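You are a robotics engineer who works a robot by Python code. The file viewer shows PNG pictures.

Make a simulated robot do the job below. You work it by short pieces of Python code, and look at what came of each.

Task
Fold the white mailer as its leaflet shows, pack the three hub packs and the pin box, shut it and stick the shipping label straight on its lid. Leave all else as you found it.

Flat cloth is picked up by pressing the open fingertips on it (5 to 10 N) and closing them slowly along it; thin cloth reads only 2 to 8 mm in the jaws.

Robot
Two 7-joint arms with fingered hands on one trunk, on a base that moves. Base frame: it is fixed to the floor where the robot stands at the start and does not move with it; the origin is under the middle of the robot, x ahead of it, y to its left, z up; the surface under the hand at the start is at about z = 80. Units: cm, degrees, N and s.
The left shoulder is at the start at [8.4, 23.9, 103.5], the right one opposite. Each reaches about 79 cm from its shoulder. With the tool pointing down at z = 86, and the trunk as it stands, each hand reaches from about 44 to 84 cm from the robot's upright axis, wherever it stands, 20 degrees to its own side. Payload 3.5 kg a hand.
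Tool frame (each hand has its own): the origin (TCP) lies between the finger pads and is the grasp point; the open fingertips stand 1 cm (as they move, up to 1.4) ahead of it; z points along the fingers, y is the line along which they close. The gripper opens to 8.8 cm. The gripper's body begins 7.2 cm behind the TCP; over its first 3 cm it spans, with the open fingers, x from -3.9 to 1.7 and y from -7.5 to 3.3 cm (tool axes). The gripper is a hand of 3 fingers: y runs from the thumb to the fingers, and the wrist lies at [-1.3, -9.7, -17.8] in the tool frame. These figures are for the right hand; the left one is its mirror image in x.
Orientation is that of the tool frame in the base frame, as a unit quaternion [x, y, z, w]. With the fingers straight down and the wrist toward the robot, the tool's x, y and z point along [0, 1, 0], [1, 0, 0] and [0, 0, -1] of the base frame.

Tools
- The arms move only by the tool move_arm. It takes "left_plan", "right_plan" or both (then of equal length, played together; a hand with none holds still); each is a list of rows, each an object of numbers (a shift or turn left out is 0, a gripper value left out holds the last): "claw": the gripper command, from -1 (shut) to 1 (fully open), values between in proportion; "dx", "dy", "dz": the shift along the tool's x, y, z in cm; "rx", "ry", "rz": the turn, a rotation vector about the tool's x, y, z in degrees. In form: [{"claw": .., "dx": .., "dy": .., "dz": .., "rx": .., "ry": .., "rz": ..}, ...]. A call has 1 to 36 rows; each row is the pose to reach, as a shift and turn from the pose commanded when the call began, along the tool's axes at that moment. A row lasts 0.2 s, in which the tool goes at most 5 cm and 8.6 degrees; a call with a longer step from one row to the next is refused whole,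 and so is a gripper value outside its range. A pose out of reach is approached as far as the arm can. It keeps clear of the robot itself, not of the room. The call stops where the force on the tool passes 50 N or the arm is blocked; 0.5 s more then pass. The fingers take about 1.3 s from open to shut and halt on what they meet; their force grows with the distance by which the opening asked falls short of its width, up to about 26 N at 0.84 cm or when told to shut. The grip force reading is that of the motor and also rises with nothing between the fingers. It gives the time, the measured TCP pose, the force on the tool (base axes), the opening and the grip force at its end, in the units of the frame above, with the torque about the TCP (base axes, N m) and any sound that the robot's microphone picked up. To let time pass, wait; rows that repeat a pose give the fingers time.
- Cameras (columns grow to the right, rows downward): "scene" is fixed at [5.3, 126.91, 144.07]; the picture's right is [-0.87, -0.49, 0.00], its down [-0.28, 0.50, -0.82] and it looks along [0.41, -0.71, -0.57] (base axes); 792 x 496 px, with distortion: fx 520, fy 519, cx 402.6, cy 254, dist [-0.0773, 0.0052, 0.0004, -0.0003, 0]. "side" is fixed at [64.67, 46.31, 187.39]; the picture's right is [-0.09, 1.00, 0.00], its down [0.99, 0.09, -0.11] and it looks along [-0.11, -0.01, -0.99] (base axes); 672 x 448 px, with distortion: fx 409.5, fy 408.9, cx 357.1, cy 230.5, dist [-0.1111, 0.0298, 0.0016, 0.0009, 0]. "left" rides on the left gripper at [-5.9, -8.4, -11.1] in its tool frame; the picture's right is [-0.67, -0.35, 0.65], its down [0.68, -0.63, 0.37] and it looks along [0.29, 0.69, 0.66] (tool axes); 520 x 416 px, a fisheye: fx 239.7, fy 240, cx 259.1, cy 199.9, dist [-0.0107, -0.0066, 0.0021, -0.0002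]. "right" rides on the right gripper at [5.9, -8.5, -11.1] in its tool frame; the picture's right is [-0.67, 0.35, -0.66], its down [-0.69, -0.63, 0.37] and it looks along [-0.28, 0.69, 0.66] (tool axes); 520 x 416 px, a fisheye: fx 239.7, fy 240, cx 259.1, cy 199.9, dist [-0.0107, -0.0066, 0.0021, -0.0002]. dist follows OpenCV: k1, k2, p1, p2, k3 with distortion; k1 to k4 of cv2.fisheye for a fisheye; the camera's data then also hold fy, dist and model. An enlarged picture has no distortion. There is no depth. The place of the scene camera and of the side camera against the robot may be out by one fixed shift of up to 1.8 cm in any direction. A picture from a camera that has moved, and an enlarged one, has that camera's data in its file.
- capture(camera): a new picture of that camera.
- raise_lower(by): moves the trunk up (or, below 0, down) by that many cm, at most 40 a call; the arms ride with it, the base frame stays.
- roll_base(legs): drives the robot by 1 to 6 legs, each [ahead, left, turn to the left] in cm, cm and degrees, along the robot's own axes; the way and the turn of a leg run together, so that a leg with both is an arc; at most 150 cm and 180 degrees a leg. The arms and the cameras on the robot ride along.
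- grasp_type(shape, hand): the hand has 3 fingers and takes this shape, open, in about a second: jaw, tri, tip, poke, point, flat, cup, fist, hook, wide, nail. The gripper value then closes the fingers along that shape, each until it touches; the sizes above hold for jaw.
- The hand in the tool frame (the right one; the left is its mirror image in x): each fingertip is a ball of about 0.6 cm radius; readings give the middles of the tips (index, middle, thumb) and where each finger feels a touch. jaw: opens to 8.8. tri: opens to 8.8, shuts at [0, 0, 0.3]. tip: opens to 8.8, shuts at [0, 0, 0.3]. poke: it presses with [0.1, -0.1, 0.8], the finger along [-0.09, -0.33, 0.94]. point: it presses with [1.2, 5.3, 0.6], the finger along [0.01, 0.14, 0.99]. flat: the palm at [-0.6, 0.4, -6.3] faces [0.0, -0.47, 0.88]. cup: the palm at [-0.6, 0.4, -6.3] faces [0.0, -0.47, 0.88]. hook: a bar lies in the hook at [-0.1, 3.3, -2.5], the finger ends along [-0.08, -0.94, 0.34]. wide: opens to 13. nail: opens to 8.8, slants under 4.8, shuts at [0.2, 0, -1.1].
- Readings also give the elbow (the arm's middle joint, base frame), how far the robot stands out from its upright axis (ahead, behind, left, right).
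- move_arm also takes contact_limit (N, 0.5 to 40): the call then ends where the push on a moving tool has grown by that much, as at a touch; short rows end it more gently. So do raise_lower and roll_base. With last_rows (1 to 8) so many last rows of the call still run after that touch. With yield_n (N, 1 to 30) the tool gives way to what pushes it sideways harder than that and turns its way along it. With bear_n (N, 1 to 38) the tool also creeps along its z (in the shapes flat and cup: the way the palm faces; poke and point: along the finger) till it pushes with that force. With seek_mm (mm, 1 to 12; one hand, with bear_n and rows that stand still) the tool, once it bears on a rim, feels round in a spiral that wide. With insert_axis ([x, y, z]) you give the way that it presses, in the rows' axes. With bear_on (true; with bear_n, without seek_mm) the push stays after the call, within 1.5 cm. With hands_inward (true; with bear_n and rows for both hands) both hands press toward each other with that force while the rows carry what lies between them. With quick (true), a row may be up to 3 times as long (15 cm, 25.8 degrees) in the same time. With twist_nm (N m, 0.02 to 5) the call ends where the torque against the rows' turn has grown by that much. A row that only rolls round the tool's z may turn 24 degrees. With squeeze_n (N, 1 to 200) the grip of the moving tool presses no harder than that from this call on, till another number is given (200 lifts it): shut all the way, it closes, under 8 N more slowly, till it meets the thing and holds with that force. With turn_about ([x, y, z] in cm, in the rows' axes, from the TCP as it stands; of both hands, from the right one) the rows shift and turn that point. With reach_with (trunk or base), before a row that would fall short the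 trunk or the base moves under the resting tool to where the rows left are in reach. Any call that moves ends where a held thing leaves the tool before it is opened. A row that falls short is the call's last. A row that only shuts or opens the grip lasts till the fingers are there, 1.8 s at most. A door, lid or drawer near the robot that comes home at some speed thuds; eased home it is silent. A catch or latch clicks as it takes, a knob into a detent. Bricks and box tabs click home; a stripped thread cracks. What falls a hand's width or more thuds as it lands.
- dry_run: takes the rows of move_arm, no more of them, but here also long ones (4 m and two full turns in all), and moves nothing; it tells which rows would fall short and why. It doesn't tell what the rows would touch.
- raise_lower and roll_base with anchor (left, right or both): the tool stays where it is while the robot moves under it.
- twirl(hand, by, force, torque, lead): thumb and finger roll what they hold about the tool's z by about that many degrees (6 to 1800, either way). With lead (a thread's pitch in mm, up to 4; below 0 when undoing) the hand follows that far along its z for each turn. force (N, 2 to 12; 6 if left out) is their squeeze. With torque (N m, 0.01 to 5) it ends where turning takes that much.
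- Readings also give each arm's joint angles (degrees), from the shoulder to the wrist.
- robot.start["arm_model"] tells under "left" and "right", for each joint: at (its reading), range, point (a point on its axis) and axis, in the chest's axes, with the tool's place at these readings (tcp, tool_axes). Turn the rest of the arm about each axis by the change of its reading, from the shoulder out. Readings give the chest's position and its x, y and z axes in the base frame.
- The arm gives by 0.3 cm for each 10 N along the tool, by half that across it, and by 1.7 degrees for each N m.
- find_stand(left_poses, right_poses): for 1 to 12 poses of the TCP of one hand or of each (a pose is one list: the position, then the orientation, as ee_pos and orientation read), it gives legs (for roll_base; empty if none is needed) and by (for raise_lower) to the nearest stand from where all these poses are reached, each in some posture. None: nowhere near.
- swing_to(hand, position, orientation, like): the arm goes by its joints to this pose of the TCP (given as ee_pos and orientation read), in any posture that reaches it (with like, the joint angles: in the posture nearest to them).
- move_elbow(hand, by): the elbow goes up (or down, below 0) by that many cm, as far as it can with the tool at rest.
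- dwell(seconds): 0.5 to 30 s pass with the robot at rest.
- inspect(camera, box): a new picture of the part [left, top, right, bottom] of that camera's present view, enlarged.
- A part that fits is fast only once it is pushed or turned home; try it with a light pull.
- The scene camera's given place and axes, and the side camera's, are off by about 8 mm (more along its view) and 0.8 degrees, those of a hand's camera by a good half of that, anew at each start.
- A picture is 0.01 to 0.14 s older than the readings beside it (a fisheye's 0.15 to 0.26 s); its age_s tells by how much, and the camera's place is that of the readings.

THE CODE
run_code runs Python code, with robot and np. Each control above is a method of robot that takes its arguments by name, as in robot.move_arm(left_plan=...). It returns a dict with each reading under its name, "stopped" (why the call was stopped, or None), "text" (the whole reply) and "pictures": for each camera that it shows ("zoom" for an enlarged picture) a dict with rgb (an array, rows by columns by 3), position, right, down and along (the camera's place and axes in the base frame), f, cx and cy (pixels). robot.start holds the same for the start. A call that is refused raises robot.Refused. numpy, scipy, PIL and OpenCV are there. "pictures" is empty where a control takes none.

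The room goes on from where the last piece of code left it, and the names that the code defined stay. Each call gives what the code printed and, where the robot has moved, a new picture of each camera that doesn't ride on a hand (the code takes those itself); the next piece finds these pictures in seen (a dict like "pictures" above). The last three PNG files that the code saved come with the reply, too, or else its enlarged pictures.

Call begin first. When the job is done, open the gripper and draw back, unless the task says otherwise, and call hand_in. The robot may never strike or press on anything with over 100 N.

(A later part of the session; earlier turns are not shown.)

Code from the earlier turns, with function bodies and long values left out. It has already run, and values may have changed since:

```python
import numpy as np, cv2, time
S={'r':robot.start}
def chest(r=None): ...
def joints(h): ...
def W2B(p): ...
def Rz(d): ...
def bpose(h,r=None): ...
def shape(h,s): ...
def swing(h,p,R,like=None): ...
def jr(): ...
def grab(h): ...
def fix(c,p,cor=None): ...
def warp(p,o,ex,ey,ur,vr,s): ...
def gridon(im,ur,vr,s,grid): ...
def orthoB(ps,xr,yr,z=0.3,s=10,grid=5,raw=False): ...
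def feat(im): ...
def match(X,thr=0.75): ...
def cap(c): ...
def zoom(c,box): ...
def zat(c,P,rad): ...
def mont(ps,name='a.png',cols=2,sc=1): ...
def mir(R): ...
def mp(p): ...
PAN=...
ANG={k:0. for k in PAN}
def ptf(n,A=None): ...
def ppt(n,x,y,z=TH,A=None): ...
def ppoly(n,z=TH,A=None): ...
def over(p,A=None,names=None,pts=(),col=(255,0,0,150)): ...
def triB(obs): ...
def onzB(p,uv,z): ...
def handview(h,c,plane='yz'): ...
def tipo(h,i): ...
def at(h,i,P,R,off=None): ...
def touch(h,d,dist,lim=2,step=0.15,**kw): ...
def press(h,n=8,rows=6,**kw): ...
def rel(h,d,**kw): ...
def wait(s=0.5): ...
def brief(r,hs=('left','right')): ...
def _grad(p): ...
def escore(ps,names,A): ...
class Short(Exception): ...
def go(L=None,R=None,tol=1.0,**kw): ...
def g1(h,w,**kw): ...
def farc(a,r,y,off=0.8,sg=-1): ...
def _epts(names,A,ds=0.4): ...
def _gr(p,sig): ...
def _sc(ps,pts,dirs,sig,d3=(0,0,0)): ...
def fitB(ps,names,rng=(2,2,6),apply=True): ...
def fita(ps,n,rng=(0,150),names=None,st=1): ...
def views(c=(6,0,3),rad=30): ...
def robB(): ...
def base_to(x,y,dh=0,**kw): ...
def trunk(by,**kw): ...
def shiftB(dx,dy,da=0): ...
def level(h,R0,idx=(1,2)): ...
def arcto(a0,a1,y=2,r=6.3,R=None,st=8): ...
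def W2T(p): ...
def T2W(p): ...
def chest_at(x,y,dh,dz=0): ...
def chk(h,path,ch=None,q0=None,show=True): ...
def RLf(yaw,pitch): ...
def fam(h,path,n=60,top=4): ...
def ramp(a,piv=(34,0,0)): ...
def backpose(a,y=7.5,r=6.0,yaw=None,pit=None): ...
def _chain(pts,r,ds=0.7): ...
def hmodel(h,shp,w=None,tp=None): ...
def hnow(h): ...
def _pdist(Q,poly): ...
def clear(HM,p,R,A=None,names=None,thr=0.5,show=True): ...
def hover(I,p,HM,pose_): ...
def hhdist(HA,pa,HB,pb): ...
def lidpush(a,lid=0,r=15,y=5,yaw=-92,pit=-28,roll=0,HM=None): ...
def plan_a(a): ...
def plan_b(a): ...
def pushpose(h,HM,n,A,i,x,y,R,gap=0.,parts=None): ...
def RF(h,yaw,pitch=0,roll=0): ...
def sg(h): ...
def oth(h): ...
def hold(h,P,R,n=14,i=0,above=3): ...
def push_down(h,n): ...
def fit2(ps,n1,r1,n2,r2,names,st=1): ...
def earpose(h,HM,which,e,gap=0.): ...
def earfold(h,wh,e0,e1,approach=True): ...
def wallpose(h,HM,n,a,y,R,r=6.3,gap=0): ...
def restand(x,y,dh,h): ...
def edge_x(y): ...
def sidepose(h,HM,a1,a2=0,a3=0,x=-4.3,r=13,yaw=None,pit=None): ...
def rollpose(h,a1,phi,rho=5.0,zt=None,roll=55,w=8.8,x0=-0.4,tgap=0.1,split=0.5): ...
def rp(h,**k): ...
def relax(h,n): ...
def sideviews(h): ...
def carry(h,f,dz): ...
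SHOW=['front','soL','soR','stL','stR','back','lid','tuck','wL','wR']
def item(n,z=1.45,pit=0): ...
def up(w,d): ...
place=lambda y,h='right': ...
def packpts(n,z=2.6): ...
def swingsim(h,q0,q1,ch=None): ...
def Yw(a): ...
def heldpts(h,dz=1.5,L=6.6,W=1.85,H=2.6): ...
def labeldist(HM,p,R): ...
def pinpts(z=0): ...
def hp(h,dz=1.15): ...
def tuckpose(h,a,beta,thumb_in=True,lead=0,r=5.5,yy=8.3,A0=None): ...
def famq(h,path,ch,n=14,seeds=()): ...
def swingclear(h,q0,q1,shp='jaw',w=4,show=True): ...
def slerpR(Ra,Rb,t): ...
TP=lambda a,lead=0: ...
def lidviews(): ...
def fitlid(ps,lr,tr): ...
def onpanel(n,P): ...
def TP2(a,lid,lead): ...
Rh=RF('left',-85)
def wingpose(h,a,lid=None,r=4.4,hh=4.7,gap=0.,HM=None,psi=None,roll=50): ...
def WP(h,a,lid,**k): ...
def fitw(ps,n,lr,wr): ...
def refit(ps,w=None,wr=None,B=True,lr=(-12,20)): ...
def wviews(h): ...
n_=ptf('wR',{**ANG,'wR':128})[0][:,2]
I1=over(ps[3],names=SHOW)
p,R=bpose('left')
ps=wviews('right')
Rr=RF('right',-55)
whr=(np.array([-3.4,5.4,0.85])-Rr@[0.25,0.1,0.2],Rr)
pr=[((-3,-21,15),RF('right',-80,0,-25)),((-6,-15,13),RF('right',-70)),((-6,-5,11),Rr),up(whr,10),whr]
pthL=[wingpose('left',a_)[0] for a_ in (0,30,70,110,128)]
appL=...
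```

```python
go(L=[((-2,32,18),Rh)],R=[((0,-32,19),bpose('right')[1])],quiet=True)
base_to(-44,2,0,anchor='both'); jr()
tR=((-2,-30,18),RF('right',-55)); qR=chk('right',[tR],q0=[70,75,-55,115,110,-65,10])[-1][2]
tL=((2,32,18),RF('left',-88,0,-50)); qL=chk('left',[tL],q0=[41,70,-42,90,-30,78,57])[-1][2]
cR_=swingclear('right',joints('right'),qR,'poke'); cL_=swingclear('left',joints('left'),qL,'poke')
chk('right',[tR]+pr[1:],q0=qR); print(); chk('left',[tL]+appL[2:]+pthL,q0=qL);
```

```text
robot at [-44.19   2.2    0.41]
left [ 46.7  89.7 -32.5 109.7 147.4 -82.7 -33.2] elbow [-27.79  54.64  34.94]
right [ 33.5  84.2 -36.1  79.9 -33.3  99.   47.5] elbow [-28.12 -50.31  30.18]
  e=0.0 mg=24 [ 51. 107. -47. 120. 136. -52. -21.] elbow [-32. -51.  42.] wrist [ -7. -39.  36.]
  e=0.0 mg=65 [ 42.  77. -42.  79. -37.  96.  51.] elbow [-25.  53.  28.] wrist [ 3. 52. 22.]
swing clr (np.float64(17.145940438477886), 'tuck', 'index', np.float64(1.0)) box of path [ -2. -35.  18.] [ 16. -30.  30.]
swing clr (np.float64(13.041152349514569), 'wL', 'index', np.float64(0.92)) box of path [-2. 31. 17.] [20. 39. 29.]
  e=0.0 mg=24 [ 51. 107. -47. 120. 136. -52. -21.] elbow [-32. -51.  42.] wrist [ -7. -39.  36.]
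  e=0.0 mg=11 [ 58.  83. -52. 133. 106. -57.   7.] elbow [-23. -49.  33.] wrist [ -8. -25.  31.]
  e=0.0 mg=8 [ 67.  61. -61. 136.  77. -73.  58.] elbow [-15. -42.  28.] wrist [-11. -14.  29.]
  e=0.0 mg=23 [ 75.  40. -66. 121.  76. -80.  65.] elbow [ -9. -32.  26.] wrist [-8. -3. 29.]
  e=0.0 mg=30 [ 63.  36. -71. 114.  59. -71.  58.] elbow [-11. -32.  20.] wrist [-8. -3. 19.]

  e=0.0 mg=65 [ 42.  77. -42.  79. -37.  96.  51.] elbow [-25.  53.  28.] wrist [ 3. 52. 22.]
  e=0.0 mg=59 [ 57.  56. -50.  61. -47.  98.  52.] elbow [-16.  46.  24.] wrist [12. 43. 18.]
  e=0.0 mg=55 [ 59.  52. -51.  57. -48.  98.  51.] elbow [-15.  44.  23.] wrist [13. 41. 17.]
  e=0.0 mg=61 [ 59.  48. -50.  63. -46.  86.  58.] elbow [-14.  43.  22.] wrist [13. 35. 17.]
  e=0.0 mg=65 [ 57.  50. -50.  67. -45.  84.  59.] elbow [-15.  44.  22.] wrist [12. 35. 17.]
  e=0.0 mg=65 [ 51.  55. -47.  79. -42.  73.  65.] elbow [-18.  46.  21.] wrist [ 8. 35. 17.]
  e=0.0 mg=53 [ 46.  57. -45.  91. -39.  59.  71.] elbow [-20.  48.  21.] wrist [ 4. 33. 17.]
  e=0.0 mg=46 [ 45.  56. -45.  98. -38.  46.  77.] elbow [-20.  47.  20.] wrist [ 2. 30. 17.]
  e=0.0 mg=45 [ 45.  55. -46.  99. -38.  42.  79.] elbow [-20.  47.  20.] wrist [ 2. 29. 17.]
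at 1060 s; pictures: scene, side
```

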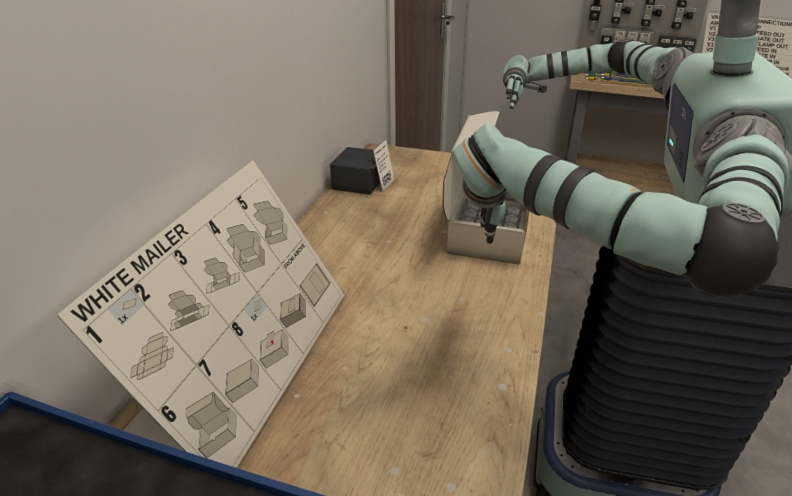

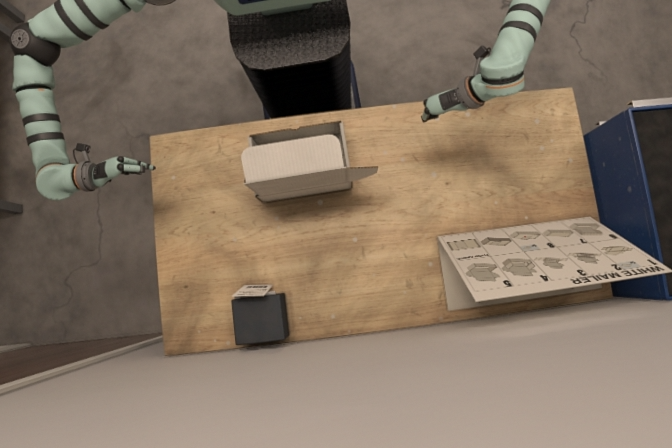

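```python
tR=((4,-28,15),RF('right',-65)); qR=chk('right',[tR],q0=[70,75,-55,115,110,-65,10])[-1][2]
assert swingclear('right',joints('right'),qR,'poke')>8
swing('right',*tR,like=qR); jr()
qL=chk('left',[tL],q0=[41,70,-42,90,-30,78,57])[-1][2]
assert swingclear('left',joints('left'),qL,'poke')>8
swing('left',*tL,like=qL); jr(); print(W2B(chest()[0]))
pr=[((-3,-20,13),RF('right',-75)),((-5,-12,12),RF('right',-70)),((-5,-3,11),Rr),up(whr,10),whr]
chk('right',pr)
for w_ in pr: clear(hnow('right'),np.array(w_[0],float),w_[1],thr=4)
```

```text
e=0.0 mg=30 [ 57.  88. -48. 104. 134. -65. -24.] elbow [-25. -50.  35.] wrist [  1. -37.  33.]
swing clr (np.float64(14.12569060440999), 'wR', 'index', np.float64(1.0)) box of path [  0. -36.  15.] [ 20. -28.  28.]
t=1064 [r p=[  4.09 -28.02  14.96] F=[-0.4  0.6  0.1] w=0.03 g=0.2]
left [ 46.3  89.3 -32.7 109.6 146.9 -82.4 -33.5] elbow [-27.53  54.52  34.94]
right [ 55.7  87.9 -48.2 104.2 134.1 -64.9 -24.8] elbow [-25.01 -49.49  35.69]
  e=0.0 mg=66 [ 42.  76. -42.  78. -37.  96.  51.] elbow [-25.  53.  28.] wrist [ 3. 52. 22.]
swing clr (np.float64(13.043202635354152), 'wL', 'index', np.float64(0.92)) box of path [-2. 31. 17.] [20. 39. 29.]
t=1067 [l p=[ 1.99 32.03 17.84] F=[ 0.  -0.2 -0.5] w=0.01 g=0.1]
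left [ 42.4  77.8 -42.4  79.6 -35.8  95.1  51.4] elbow [-25.1   53.63  28.3 ]
right [ 56.1  88.4 -47.9 104.6 134.5 -65.1 -24.5] elbow [-25.1  -49.56  35.19]
[-42.15   2.02  33.29]
  e=0.0 mg=22 [ 56.  87. -50. 122. 123. -59. -17.] elbow [-25. -50.  34.] wrist [ -4. -30.  31.]
  e=0.0 mg=13 [ 63.  76. -57. 131. 100. -58.  14.] elbow [-20. -47.  32.] wrist [ -7. -22.  30.]
  e=0.0 mg=12 [ 71.  57. -65. 132.  77. -73.  59.] elbow [-13. -40.  28.] wrist [-10. -12.  29.]
  e=0.0 mg=23 [ 77.  41. -67. 121.  76. -78.  65.] elbow [ -9. -32.  27.] wrist [-8. -4. 29.]
  e=0.0 mg=30 [ 65.  36. -73. 114.  59. -70.  59.] elbow [-11. -32.  20.] wrist [-8. -3. 19.]
    
    front:index 3.8, feR:index 3.5, soR:index 3.1, stR:index 2.9, siR:index 3.1, wR:middle 3.7
    front:index 3.0
    tuck:ring 3.1
    base:index -0.2, front:thumb 0.8, feL:index 3.1, beL:middle 3.9, soL:index 3.4, stL:index 2.8, siL:index 2.7, table:index 0.1
at 1067 s; pictures: scene, side
```

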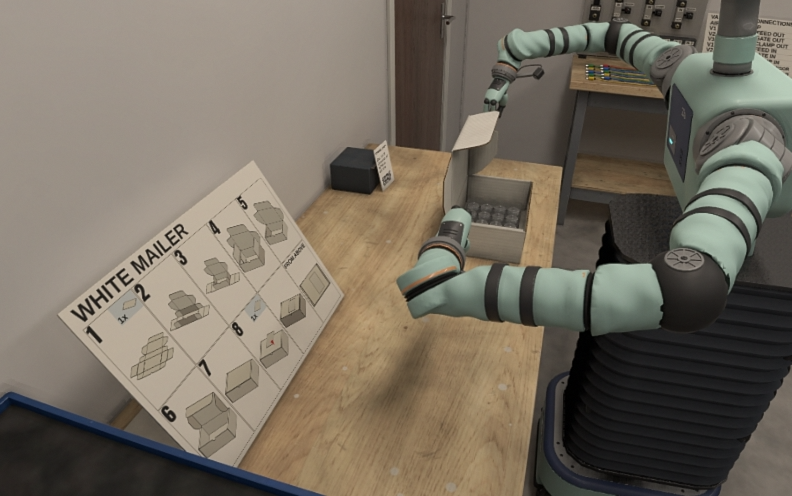

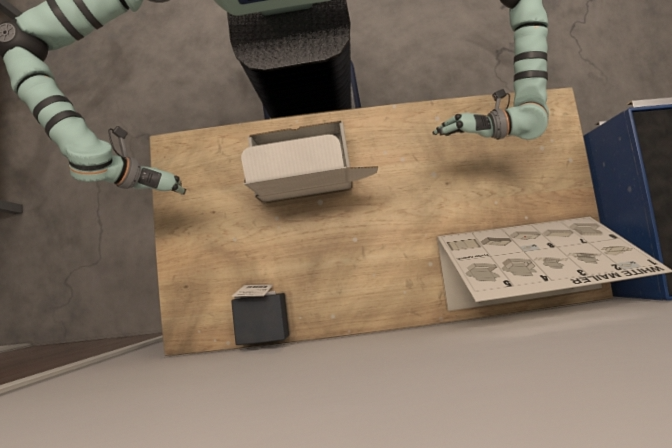

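```python
go(R=pr[:3]+[((-4.5,4,10.5),Rr)],step=2,quiet=True)
hold('right',(-3.6,5.4,0.85),Rr,n=17,above=5); print(S['r'].get('right_touch'))
pthL=[wingpose('left',a_,HM=hnow('left'))[0] for a_ in (0,30)]
go(L=[((9,23,14),pthL[0][1]),(pthL[0][0]+[1.2,6,0.5],pthL[0][1])],step=2.5,quiet=True); go(L=[(pthL[0][0]+[1.0,0,0],pthL[0][1])],step=1,contact_limit=3)
for a_,l_ in ((10,1),(25,4),(40,6),(55,6),(70,4),(85,2),(95,0)):
    go(L=[WP('left',a_,l_)],step=0.6,track=True)
ps=wviews('left'); refit(ps,'wL',(70,110))
mont([over(p,names=SHOW) for p in ps],'a.png')
```

```text
hold right F [ 2.7 -1.8 17.2] tip [-3.78  5.56  1.01]
[[0.42, 0.16, 0.95], None, None]
t=1088 [l p=[10.09 15.34 12.74] F=[ 0.  -0.3  0.7] w=0.01 g=0.1]
  | right_touch: [[0.41, 0.13, 0.86], -, -]
t=1090 [l p=[ 7.84 15.51 12.66] F=[1.8 0.3 0.3] w=0.01 g=0.0]
  | left_touch: [[-0.7, 0.64, -1.36], -, -] | right_touch: [[0.63, -0.6, 0.6], -, -]
t=1091 [l p=[ 6.32 15.27 12.61] F=[2.2 0.8 0.6] w=0.01 g=0.0]
  | left_touch: [[-0.66, -0.02, 0.41], -, -] | right_touch: [[0.56, -0.61, 0.58], -, -]
t=1092 [l p=[ 5.29 14.8  12.51] F=[ 2.6  2.3 -0.1] w=0.01 g=0.0]
  | left_touch: [[-0.4, 0.19, 0.81], -, -] | right_touch: [[0.5, -0.53, 0.6], -, -]
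t=1092 [l p=[ 4.25 14.1  12.4 ] F=[ 1.5  2.7 -1.1] w=0.01 g=0.1]
  | left_touch: [[-0.43, 0.38, 0.9], -, -] | right_touch: [[0.59, -0.56, 0.59], -, -]
t=1093 [l p=[ 3.86 13.35 12.48] F=[ 0.3  2.4 -1.4] w=0.01 g=0.0]
  | left_touch: [[-0.44, 0.52, 0.98], -, -] | right_touch: [[0.58, -0.69, 0.6], -, -]
t=1094 [l p=[ 3.55 12.29 12.6 ] F=[1.3 2.5 0.5] w=0.01 g=0.0]
  | left_touch: [[-0.35, 0.17, 0.84], -, -] | right_touch: [[0.64, -0.63, 0.72], -, -]
t=1095 [l p=[ 3.47 11.39 12.63] F=[-0.7  2.   1.3] w=0.01 g=0.3]
  | left_touch: [[-0.38, -0.04, 0.86], -, -] | right_touch: [[0.72, -0.56, 0.55], -, -]
blank moved by [-0.06  0.09  0.77] now [37.36 30.1  80.  ] 15.76
{'back': 91.0, 'lid': 3.0, 'tuck': 74.0, 'wL': 93.0, 'wR': 94.0}
at 1095 s; pictures: scene, side, a.png
```

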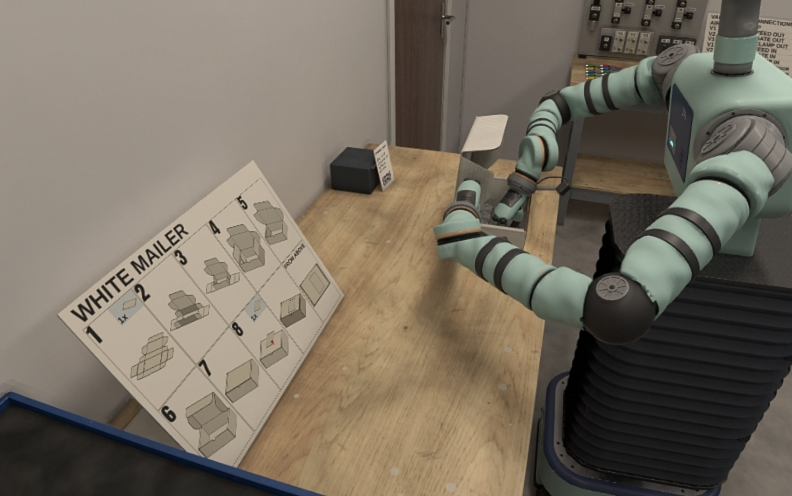

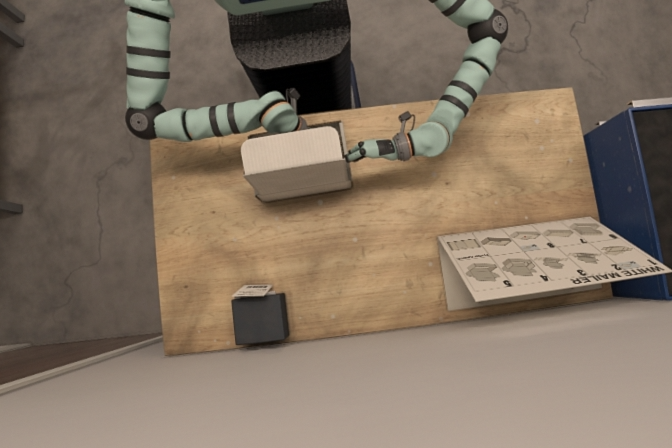

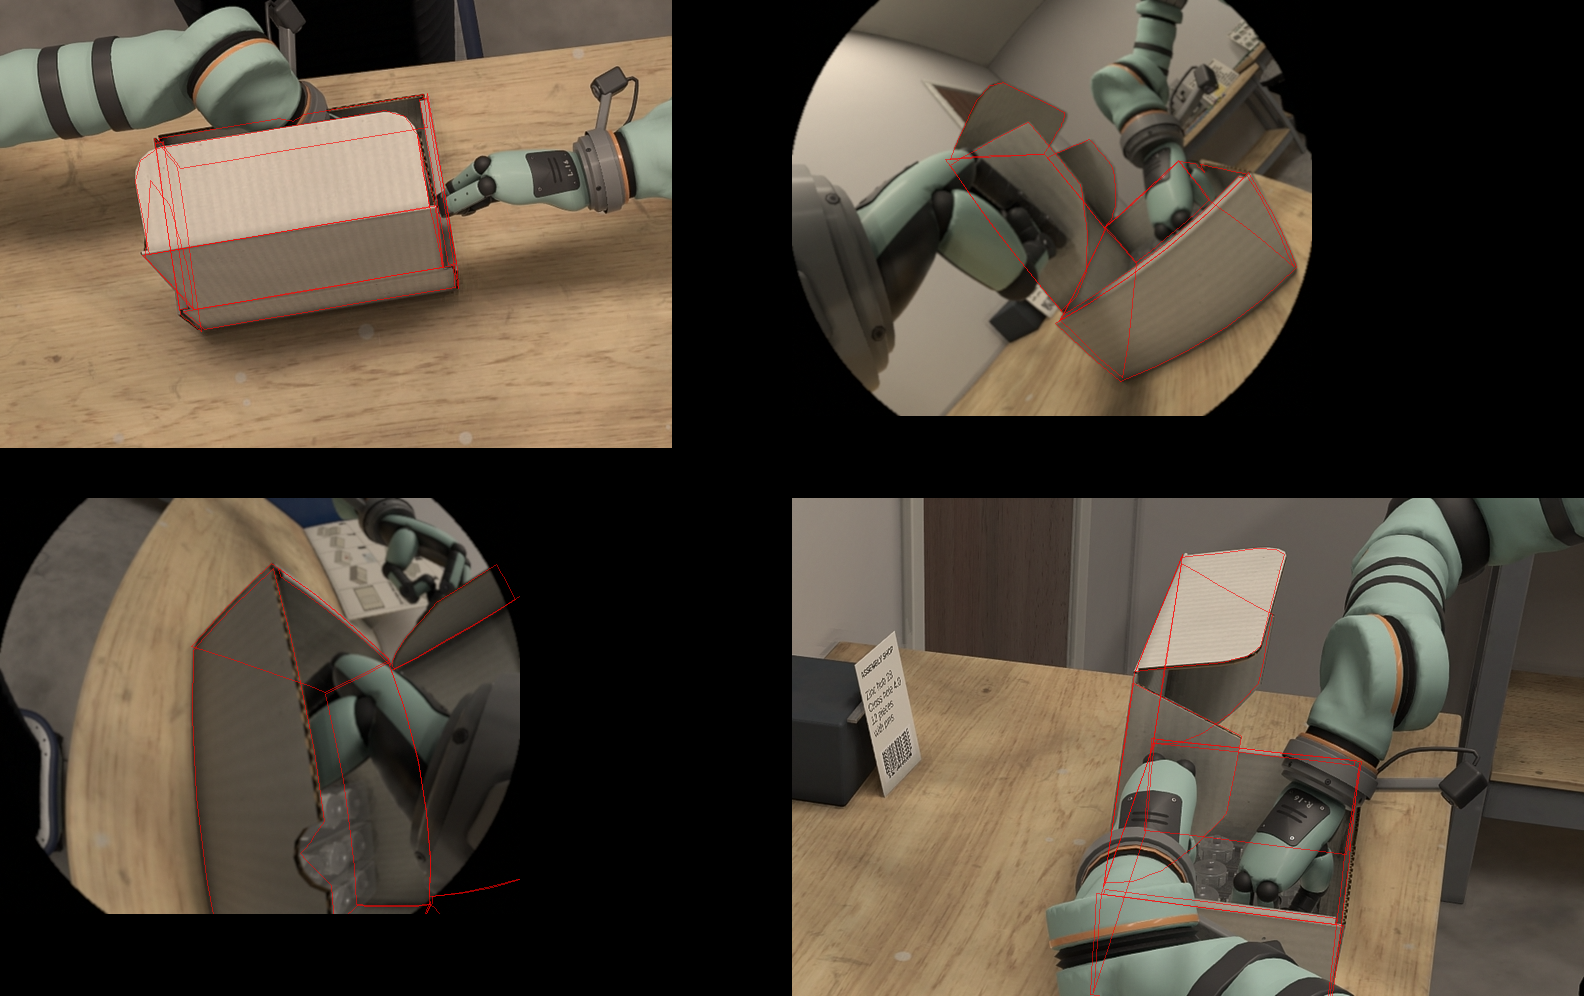

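```python
go(L=[WP('left',105,1),WP('left',115,-1),WP('left',124,-2)],step=0.5,track=True)
ps=wviews('left'); refit(ps,'wL',(105,140))
for k in range(3):
    if ANG['wL']>=127: break
    p,R=bpose('left'); n_=ptf('wL')[0][:,2]
    go(L=[(p+n_*np.clip((129-ANG['wL'])*0.09,0.25,0.9),R)],step=0.3)
    ps=wviews('left'); refit(ps,'wL',(110,142))
I1=over(ps[3],names=SHOW); I2=over(ps[1],names=SHOW)
go(L=[WP('left',115,-1),WP('left',100,0),WP('left',88,0,gap=0.1),WP('left',80,0,gap=0.5)],step=0.2,quiet=True); go(L=[WP('left',80,0,gap=2.5)],step=1)
ps=wviews('left'); refit(ps,'wL',(70,105))
mont([I1,I2,over(ps[0],names=SHOW),over(ps[3],names=SHOW)],'a.png')
```

```text
t=1097 [l p=[ 3.96  9.39 12.82] F=[ 0.3  4.  -0.2] w=0.01 g=0.1]
  | left_touch: [-, [1.42, 3.1, -2.0], -] | right_touch: [[0.64, -0.74, 0.6], -, -]
blank moved by [ 0.   -0.03 -0.21] now [37.37 30.07 80.  ] 15.55
{'back': 91.0, 'lid': -2.0, 'tuck': 73.0, 'wL': 122.0, 'wR': 94.0}
t=1098 [l p=[ 4.15  8.85 12.94] F=[-0.9  3.5 -0.3] w=0.01 g=0.0]
  | left_touch: [-, [1.28, 3.11, -2.0], -] | right_touch: [[0.59, -0.7, 0.56], -, -]
blank moved by [ 0.   -0.01  0.06] now [37.37 30.06 80.  ] 15.62
{'back': 90.0, 'lid': -3.0, 'tuck': 73.0, 'wL': 127.0, 'wR': 94.0}
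t=1105 [l p=[ 4.11 14.84 12.59] F=[-0.3  0.3  0.9] w=0.01 g=0.1]
  | right_touch: [[0.46, 0.36, 0.9], -, -]
blank moved by [-0.04 -0.04 -0.1 ] now [37.34 30.01 80.  ] 15.52
{'back': 89.0, 'lid': 1.0, 'tuck': 73.0, 'wL': 89.0, 'wR': 94.0}
at 1105 s; pictures: scene, side, a.png
```

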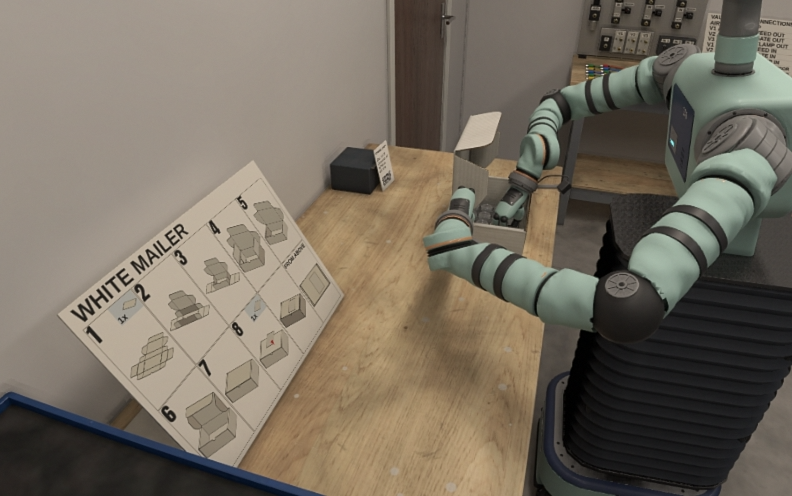

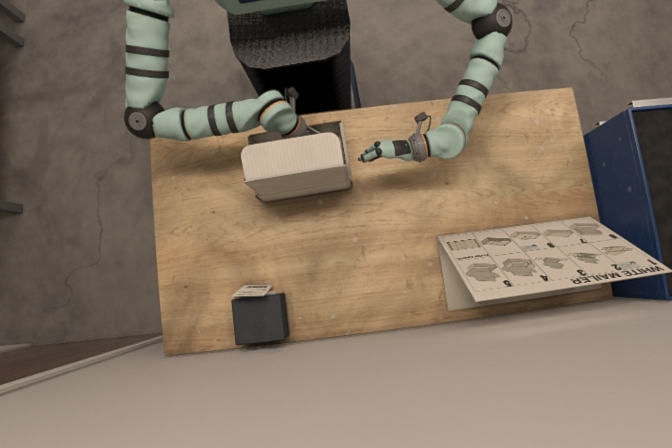

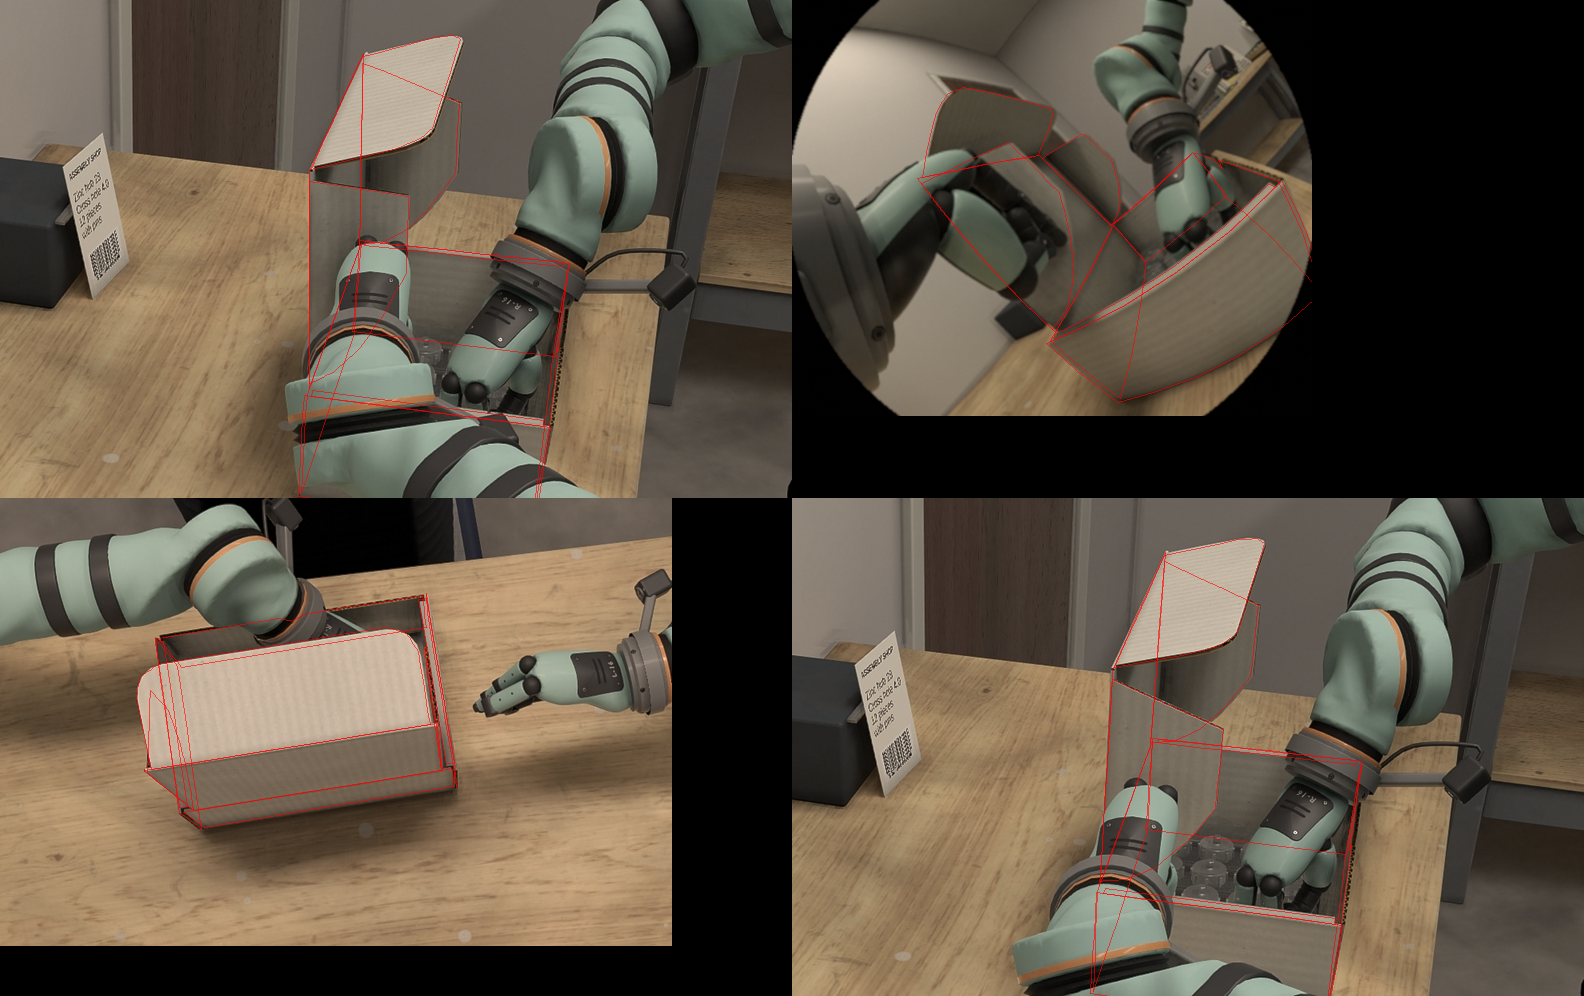

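```python
p,R=bpose('right'); go(R=[(p+[0,0,1.5],R)],step=0.5,quiet=True); go(R=[((-4.5,4.5,10.5),Rr)],step=1.5,quiet=True)
cin=cap('right')
go(R=[((-6,-3,11.5),Rr),((-6,-12,12.5),RF('right',-70)),((-5,-21,13),RF('right',-75))],step=2,quiet=True)
def lidpose(h,th,gap=0.,HM=None,d=12.3,y=7.0):
    s=sg(h); A={**ANG,'back':90,'lid':th}; R=Rz(s*np.interp(th,[0,40,70],[-12,-5,0]))@RF(h,-88,0,-np.interp(th,[0,60],[55,35])); HM=HM or hnow(h)
    Rp,t=ptf('lid',A); tip=np.array([-0.25*s,0.1,0.3]); p=ppt('lid',15.4+d,s*y,-0.5,A)-R@tip
    X0=(HM[0][:,:3]@R.T+p-t)@Rp
    for dd in np.arange(0,8,0.04):
        dist,ins,dz=_pdist(X0-[0,0,dd],PAN['lid'][3])
        if (dist-HM[0][:,3]).min()>=0 and not (ins&(dz>0)).any(): break
    return (p-Rp[:,2]*(dd+gap),R),A,dd
pl_=[]
for th in (0,15,30,45,62):
    w_,A,dd=lidpose('left',th); pl_.append(w_); print(th,w_[0].round(1),round(dd,2),end=''); clear(hnow('left'),*w_,A,thr=2)
appl=[((6,18,17),pl_[0][1]),((11,16,20),pl_[0][1]),(pl_[0][0]+[1.5,0,0],pl_[0][1])]
chk('left',appl+pl_)
mont([over(cin,names=[]),zat('scene',(2,0,12),17)],'a.png')
```

```text
0 [ 8.6  7.3 20.3] 0.0    lid:index 0.1, tuck:index 0.4, wL:thumb 0.4
15 [ 5.4  7.3 20.1] 0.0    lid:index 0.1, tuck:index 0.9, wL:thumb 0.3
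30 [ 2.3  7.3 19. ] 0.0    lid:index 0.1, tuck:thumb 1.3, wL:thumb 0.4
45 [-0.3  7.3 17.2] 0.0    lid:index 0.1, tuck:thumb 1.5, wL:thumb 0.5
62 [-2.7  7.3 14.4] 0.0    lid:index 0.0, tuck:thumb 1.7, wL:thumb 0.9
  e=0.0 mg=70 [ 56.  56. -48.  72. -43.  94.  56.] elbow [-16.  46.  23.] wrist [11. 38. 19.]
  e=0.0 mg=54 [ 66.  48. -50.  56. -46. 100.  56.] elbow [-12.  42.  25.] wrist [16. 36. 22.]
  e=0.0 mg=63 [ 67.  42. -50.  65. -43.  83.  66.] elbow [-11.  39.  24.] wrist [15. 27. 23.]
  e=0.0 mg=67 [ 65.  44. -49.  71. -42.  80.  68.] elbow [-12.  40.  24.] wrist [14. 27. 23.]
  e=0.0 mg=58 [ 61.  51. -49.  86. -42.  67.  78.] elbow [-14.  44.  24.] wrist [10. 27. 24.]
  e=0.0 mg=46 [ 59.  57. -51.  98. -43.  56.  86.] elbow [-15.  46.  25.] wrist [ 6. 26. 25.]
  e=0.0 mg=37 [ 58.  62. -54. 107. -46.  46.  93.] elbow [-17.  48.  26.] wrist [ 2. 26. 25.]
  e=0.0 mg=29 [ 59.  65. -59. 115. -51.  36. 102.] elbow [-18.  49.  27.] wrist [-1. 25. 23.]
at 1111 s; pictures: scene, side, a.png
```

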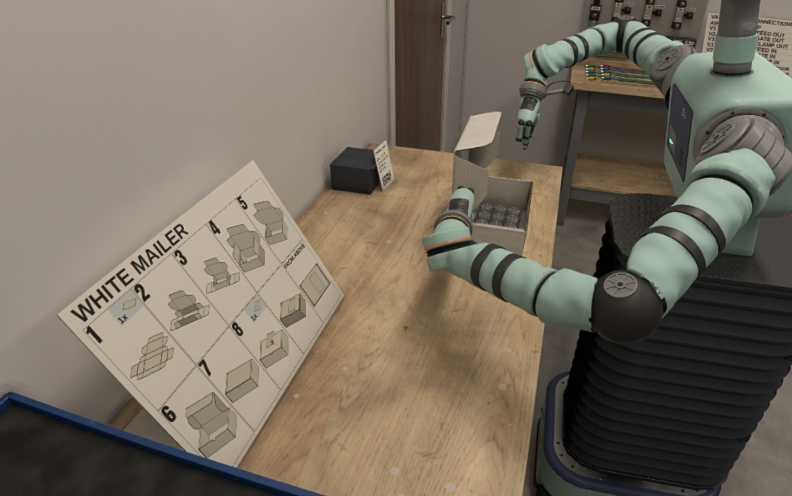

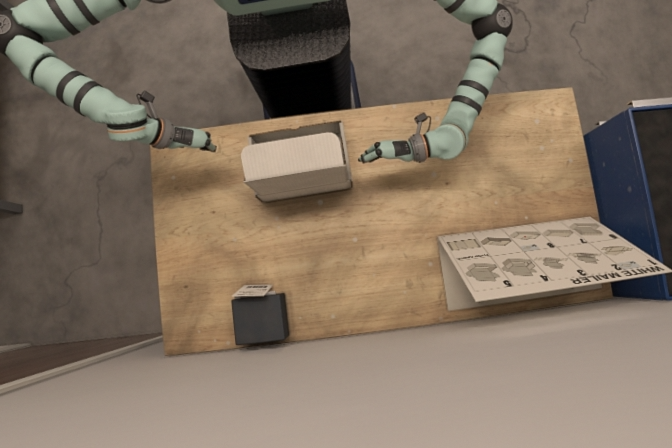

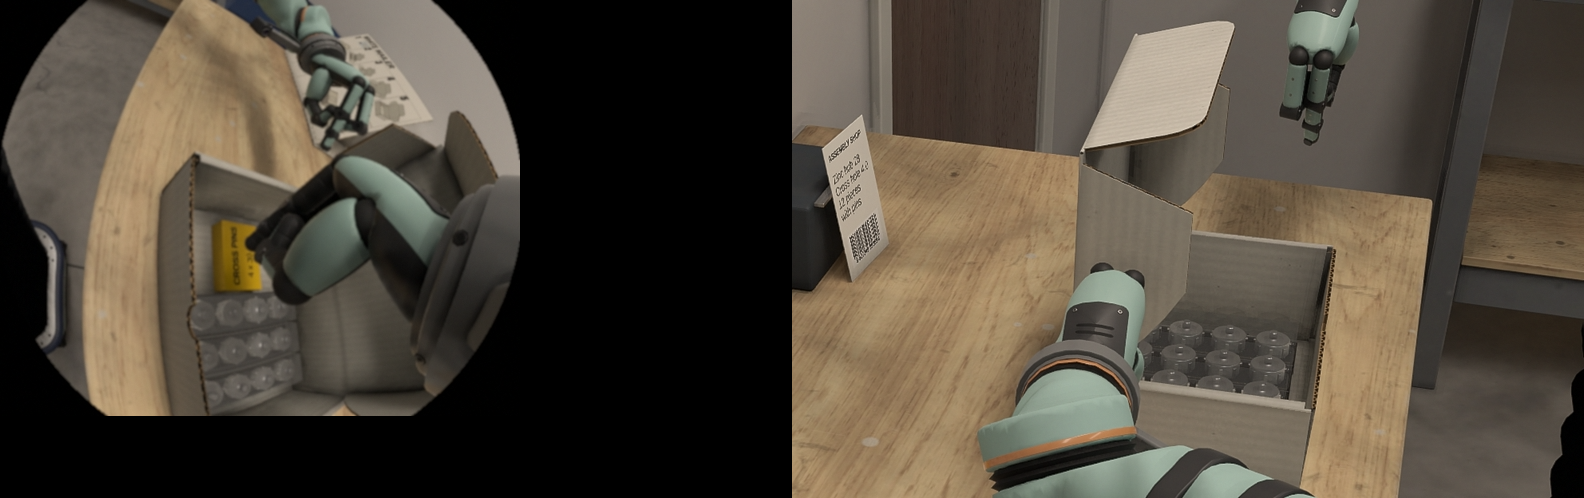

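```python
go(L=appl,step=2,quiet=True)
LP=lambda th,gap=0: lidpose('left',th,gap)[0]
for th in (10,20,30):
    go(L=[LP(th)],step=0.6,track=True,contact_limit=6)
def cviews(): return [zat('side',(0,0,10),18),cap('left'),cap('right'),zat('scene',(0,0,10),17)]
def refit2(ps,lr,tr=None,B=True):
    if B: fitB(ps,['front','soL','soR','stL','stR'],rng=(0.8,0.8,3))
    fit2(ps,'back',(84,91),'lid',lr,['back','lid','tuck','wL','wR'])
    fita(ps,'tuck',tr or (ANG['tuck']-8,ANG['tuck']+8)); print({k:ANG[k] for k in('back','lid','tuck','wL','wR')})
ps=cviews(); refit2(ps,(15,40))
mont([over(p,names=SHOW) for p in ps],'a.png')
```

```text
t=1116 [l p=[ 6.3   7.41 20.17] F=[-0.3 -0.3  0.3] w=0.01 g=0.1]
  | left_touch: [[-0.64, -0.02, 0.42], -, -]
t=1118 [l p=[ 4.35  7.33 19.75] F=[ 1.9 -0.7  0.2] w=0.01 g=0.1]
  | left_touch: [[-0.59, -0.17, 0.4], -, -]
t=1119 [l p=[ 2.25  7.23 19.08] F=[ 1.2 -0.9  2. ] w=0.01 g=0.2]
  | left_touch: [[-0.62, -0.06, 0.4], -, -]
blank moved by [-0.42  0.07  1.18] now [36.92 29.97 80.  ] 16.69
{'back': 90.0, 'lid': 27.0, 'tuck': 73.0, 'wL': 89.0, 'wR': 94.0}
at 1119 s; pictures: scene, side, a.png
```

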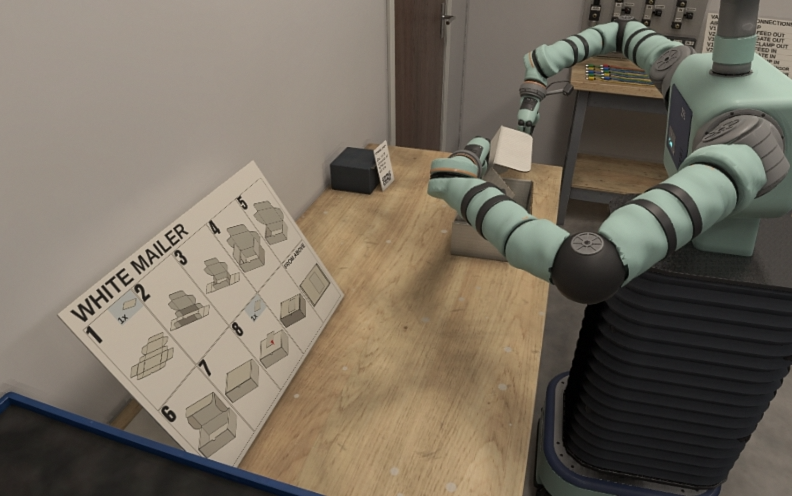

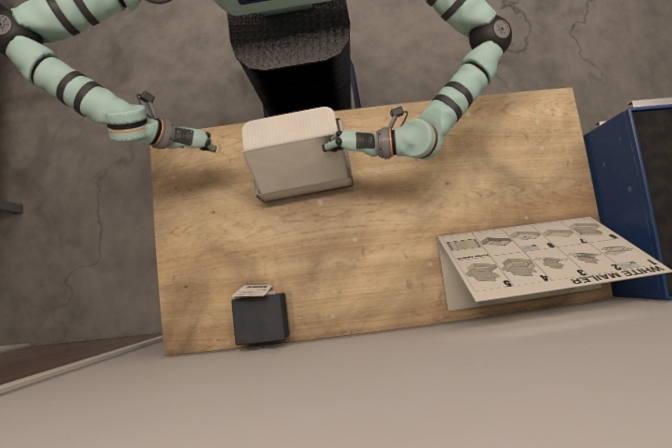

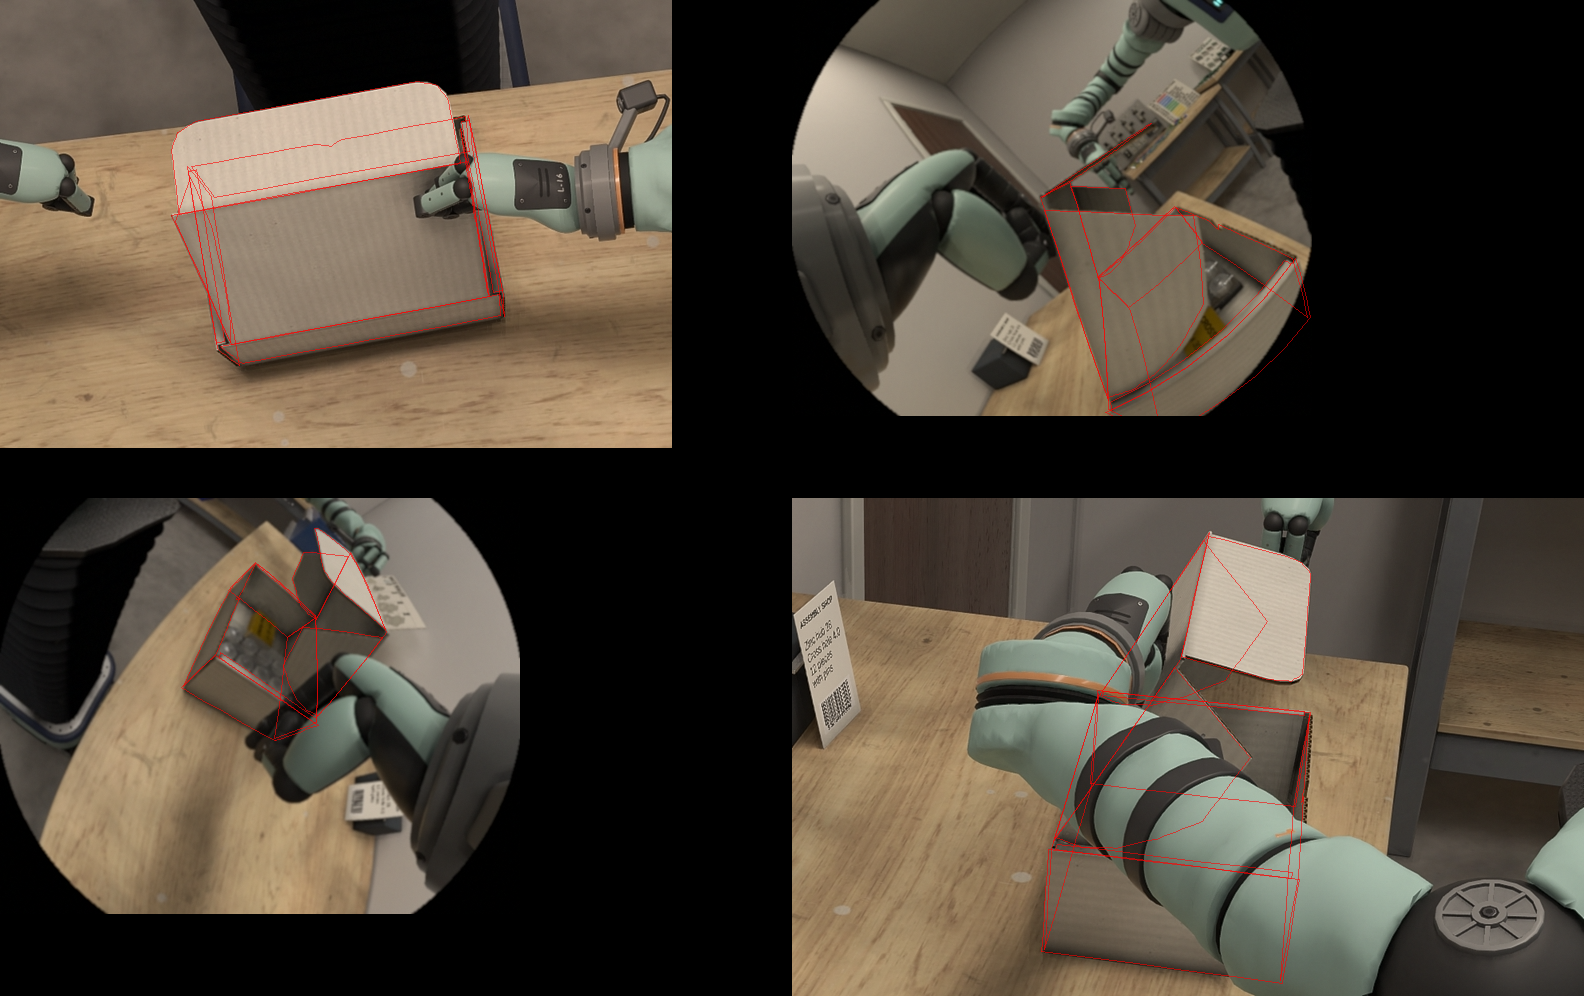

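```python
for th,d_ in ((36,11.9),(44,11.5),(52,11.2),(60,11.0)):
    go(L=[lidpose('left',th,d=d_)[0]],step=0.5,track=True,contact_limit=6)
ps=cviews(); refit2(ps,(45,70))
mont([over(p,names=SHOW) for p in ps],'a.png')
```

```text
t=1120 [l p=[ 1.25  7.33 18.14] F=[ 0.6 -0.4  2.2] w=0.01 g=0.0]
  | left_touch: [[-0.5, 0.23, 0.6], -, -]
t=1122 [l p=[ 0.17  7.32 16.8 ] F=[ 0.5 -0.8  2.3] w=0.01 g=0.0]
  | left_touch: [[-0.52, -0.2, 0.53], -, -]
t=1123 [l p=[-0.53  7.36 15.53] F=[ 0.5 -0.2  2.8] w=0.01 g=0.1]
  | left_touch: [[-0.5, -0.1, 0.57], -, -]
t=1124 [l p=[-1.31  7.24 14.28] F=[ 0.  -0.6  2.2] w=0.01 g=0.1]
  | left_touch: [[-0.45, -0.21, 0.59], -, -]
blank moved by [-0.43 -0.2   2.56] now [36.56 29.65 80.  ] 19.26
{'back': 89.0, 'lid': 58.0, 'tuck': 73.0, 'wL': 89.0, 'wR': 94.0}
at 1124 s; pictures: scene, side, a.png
```

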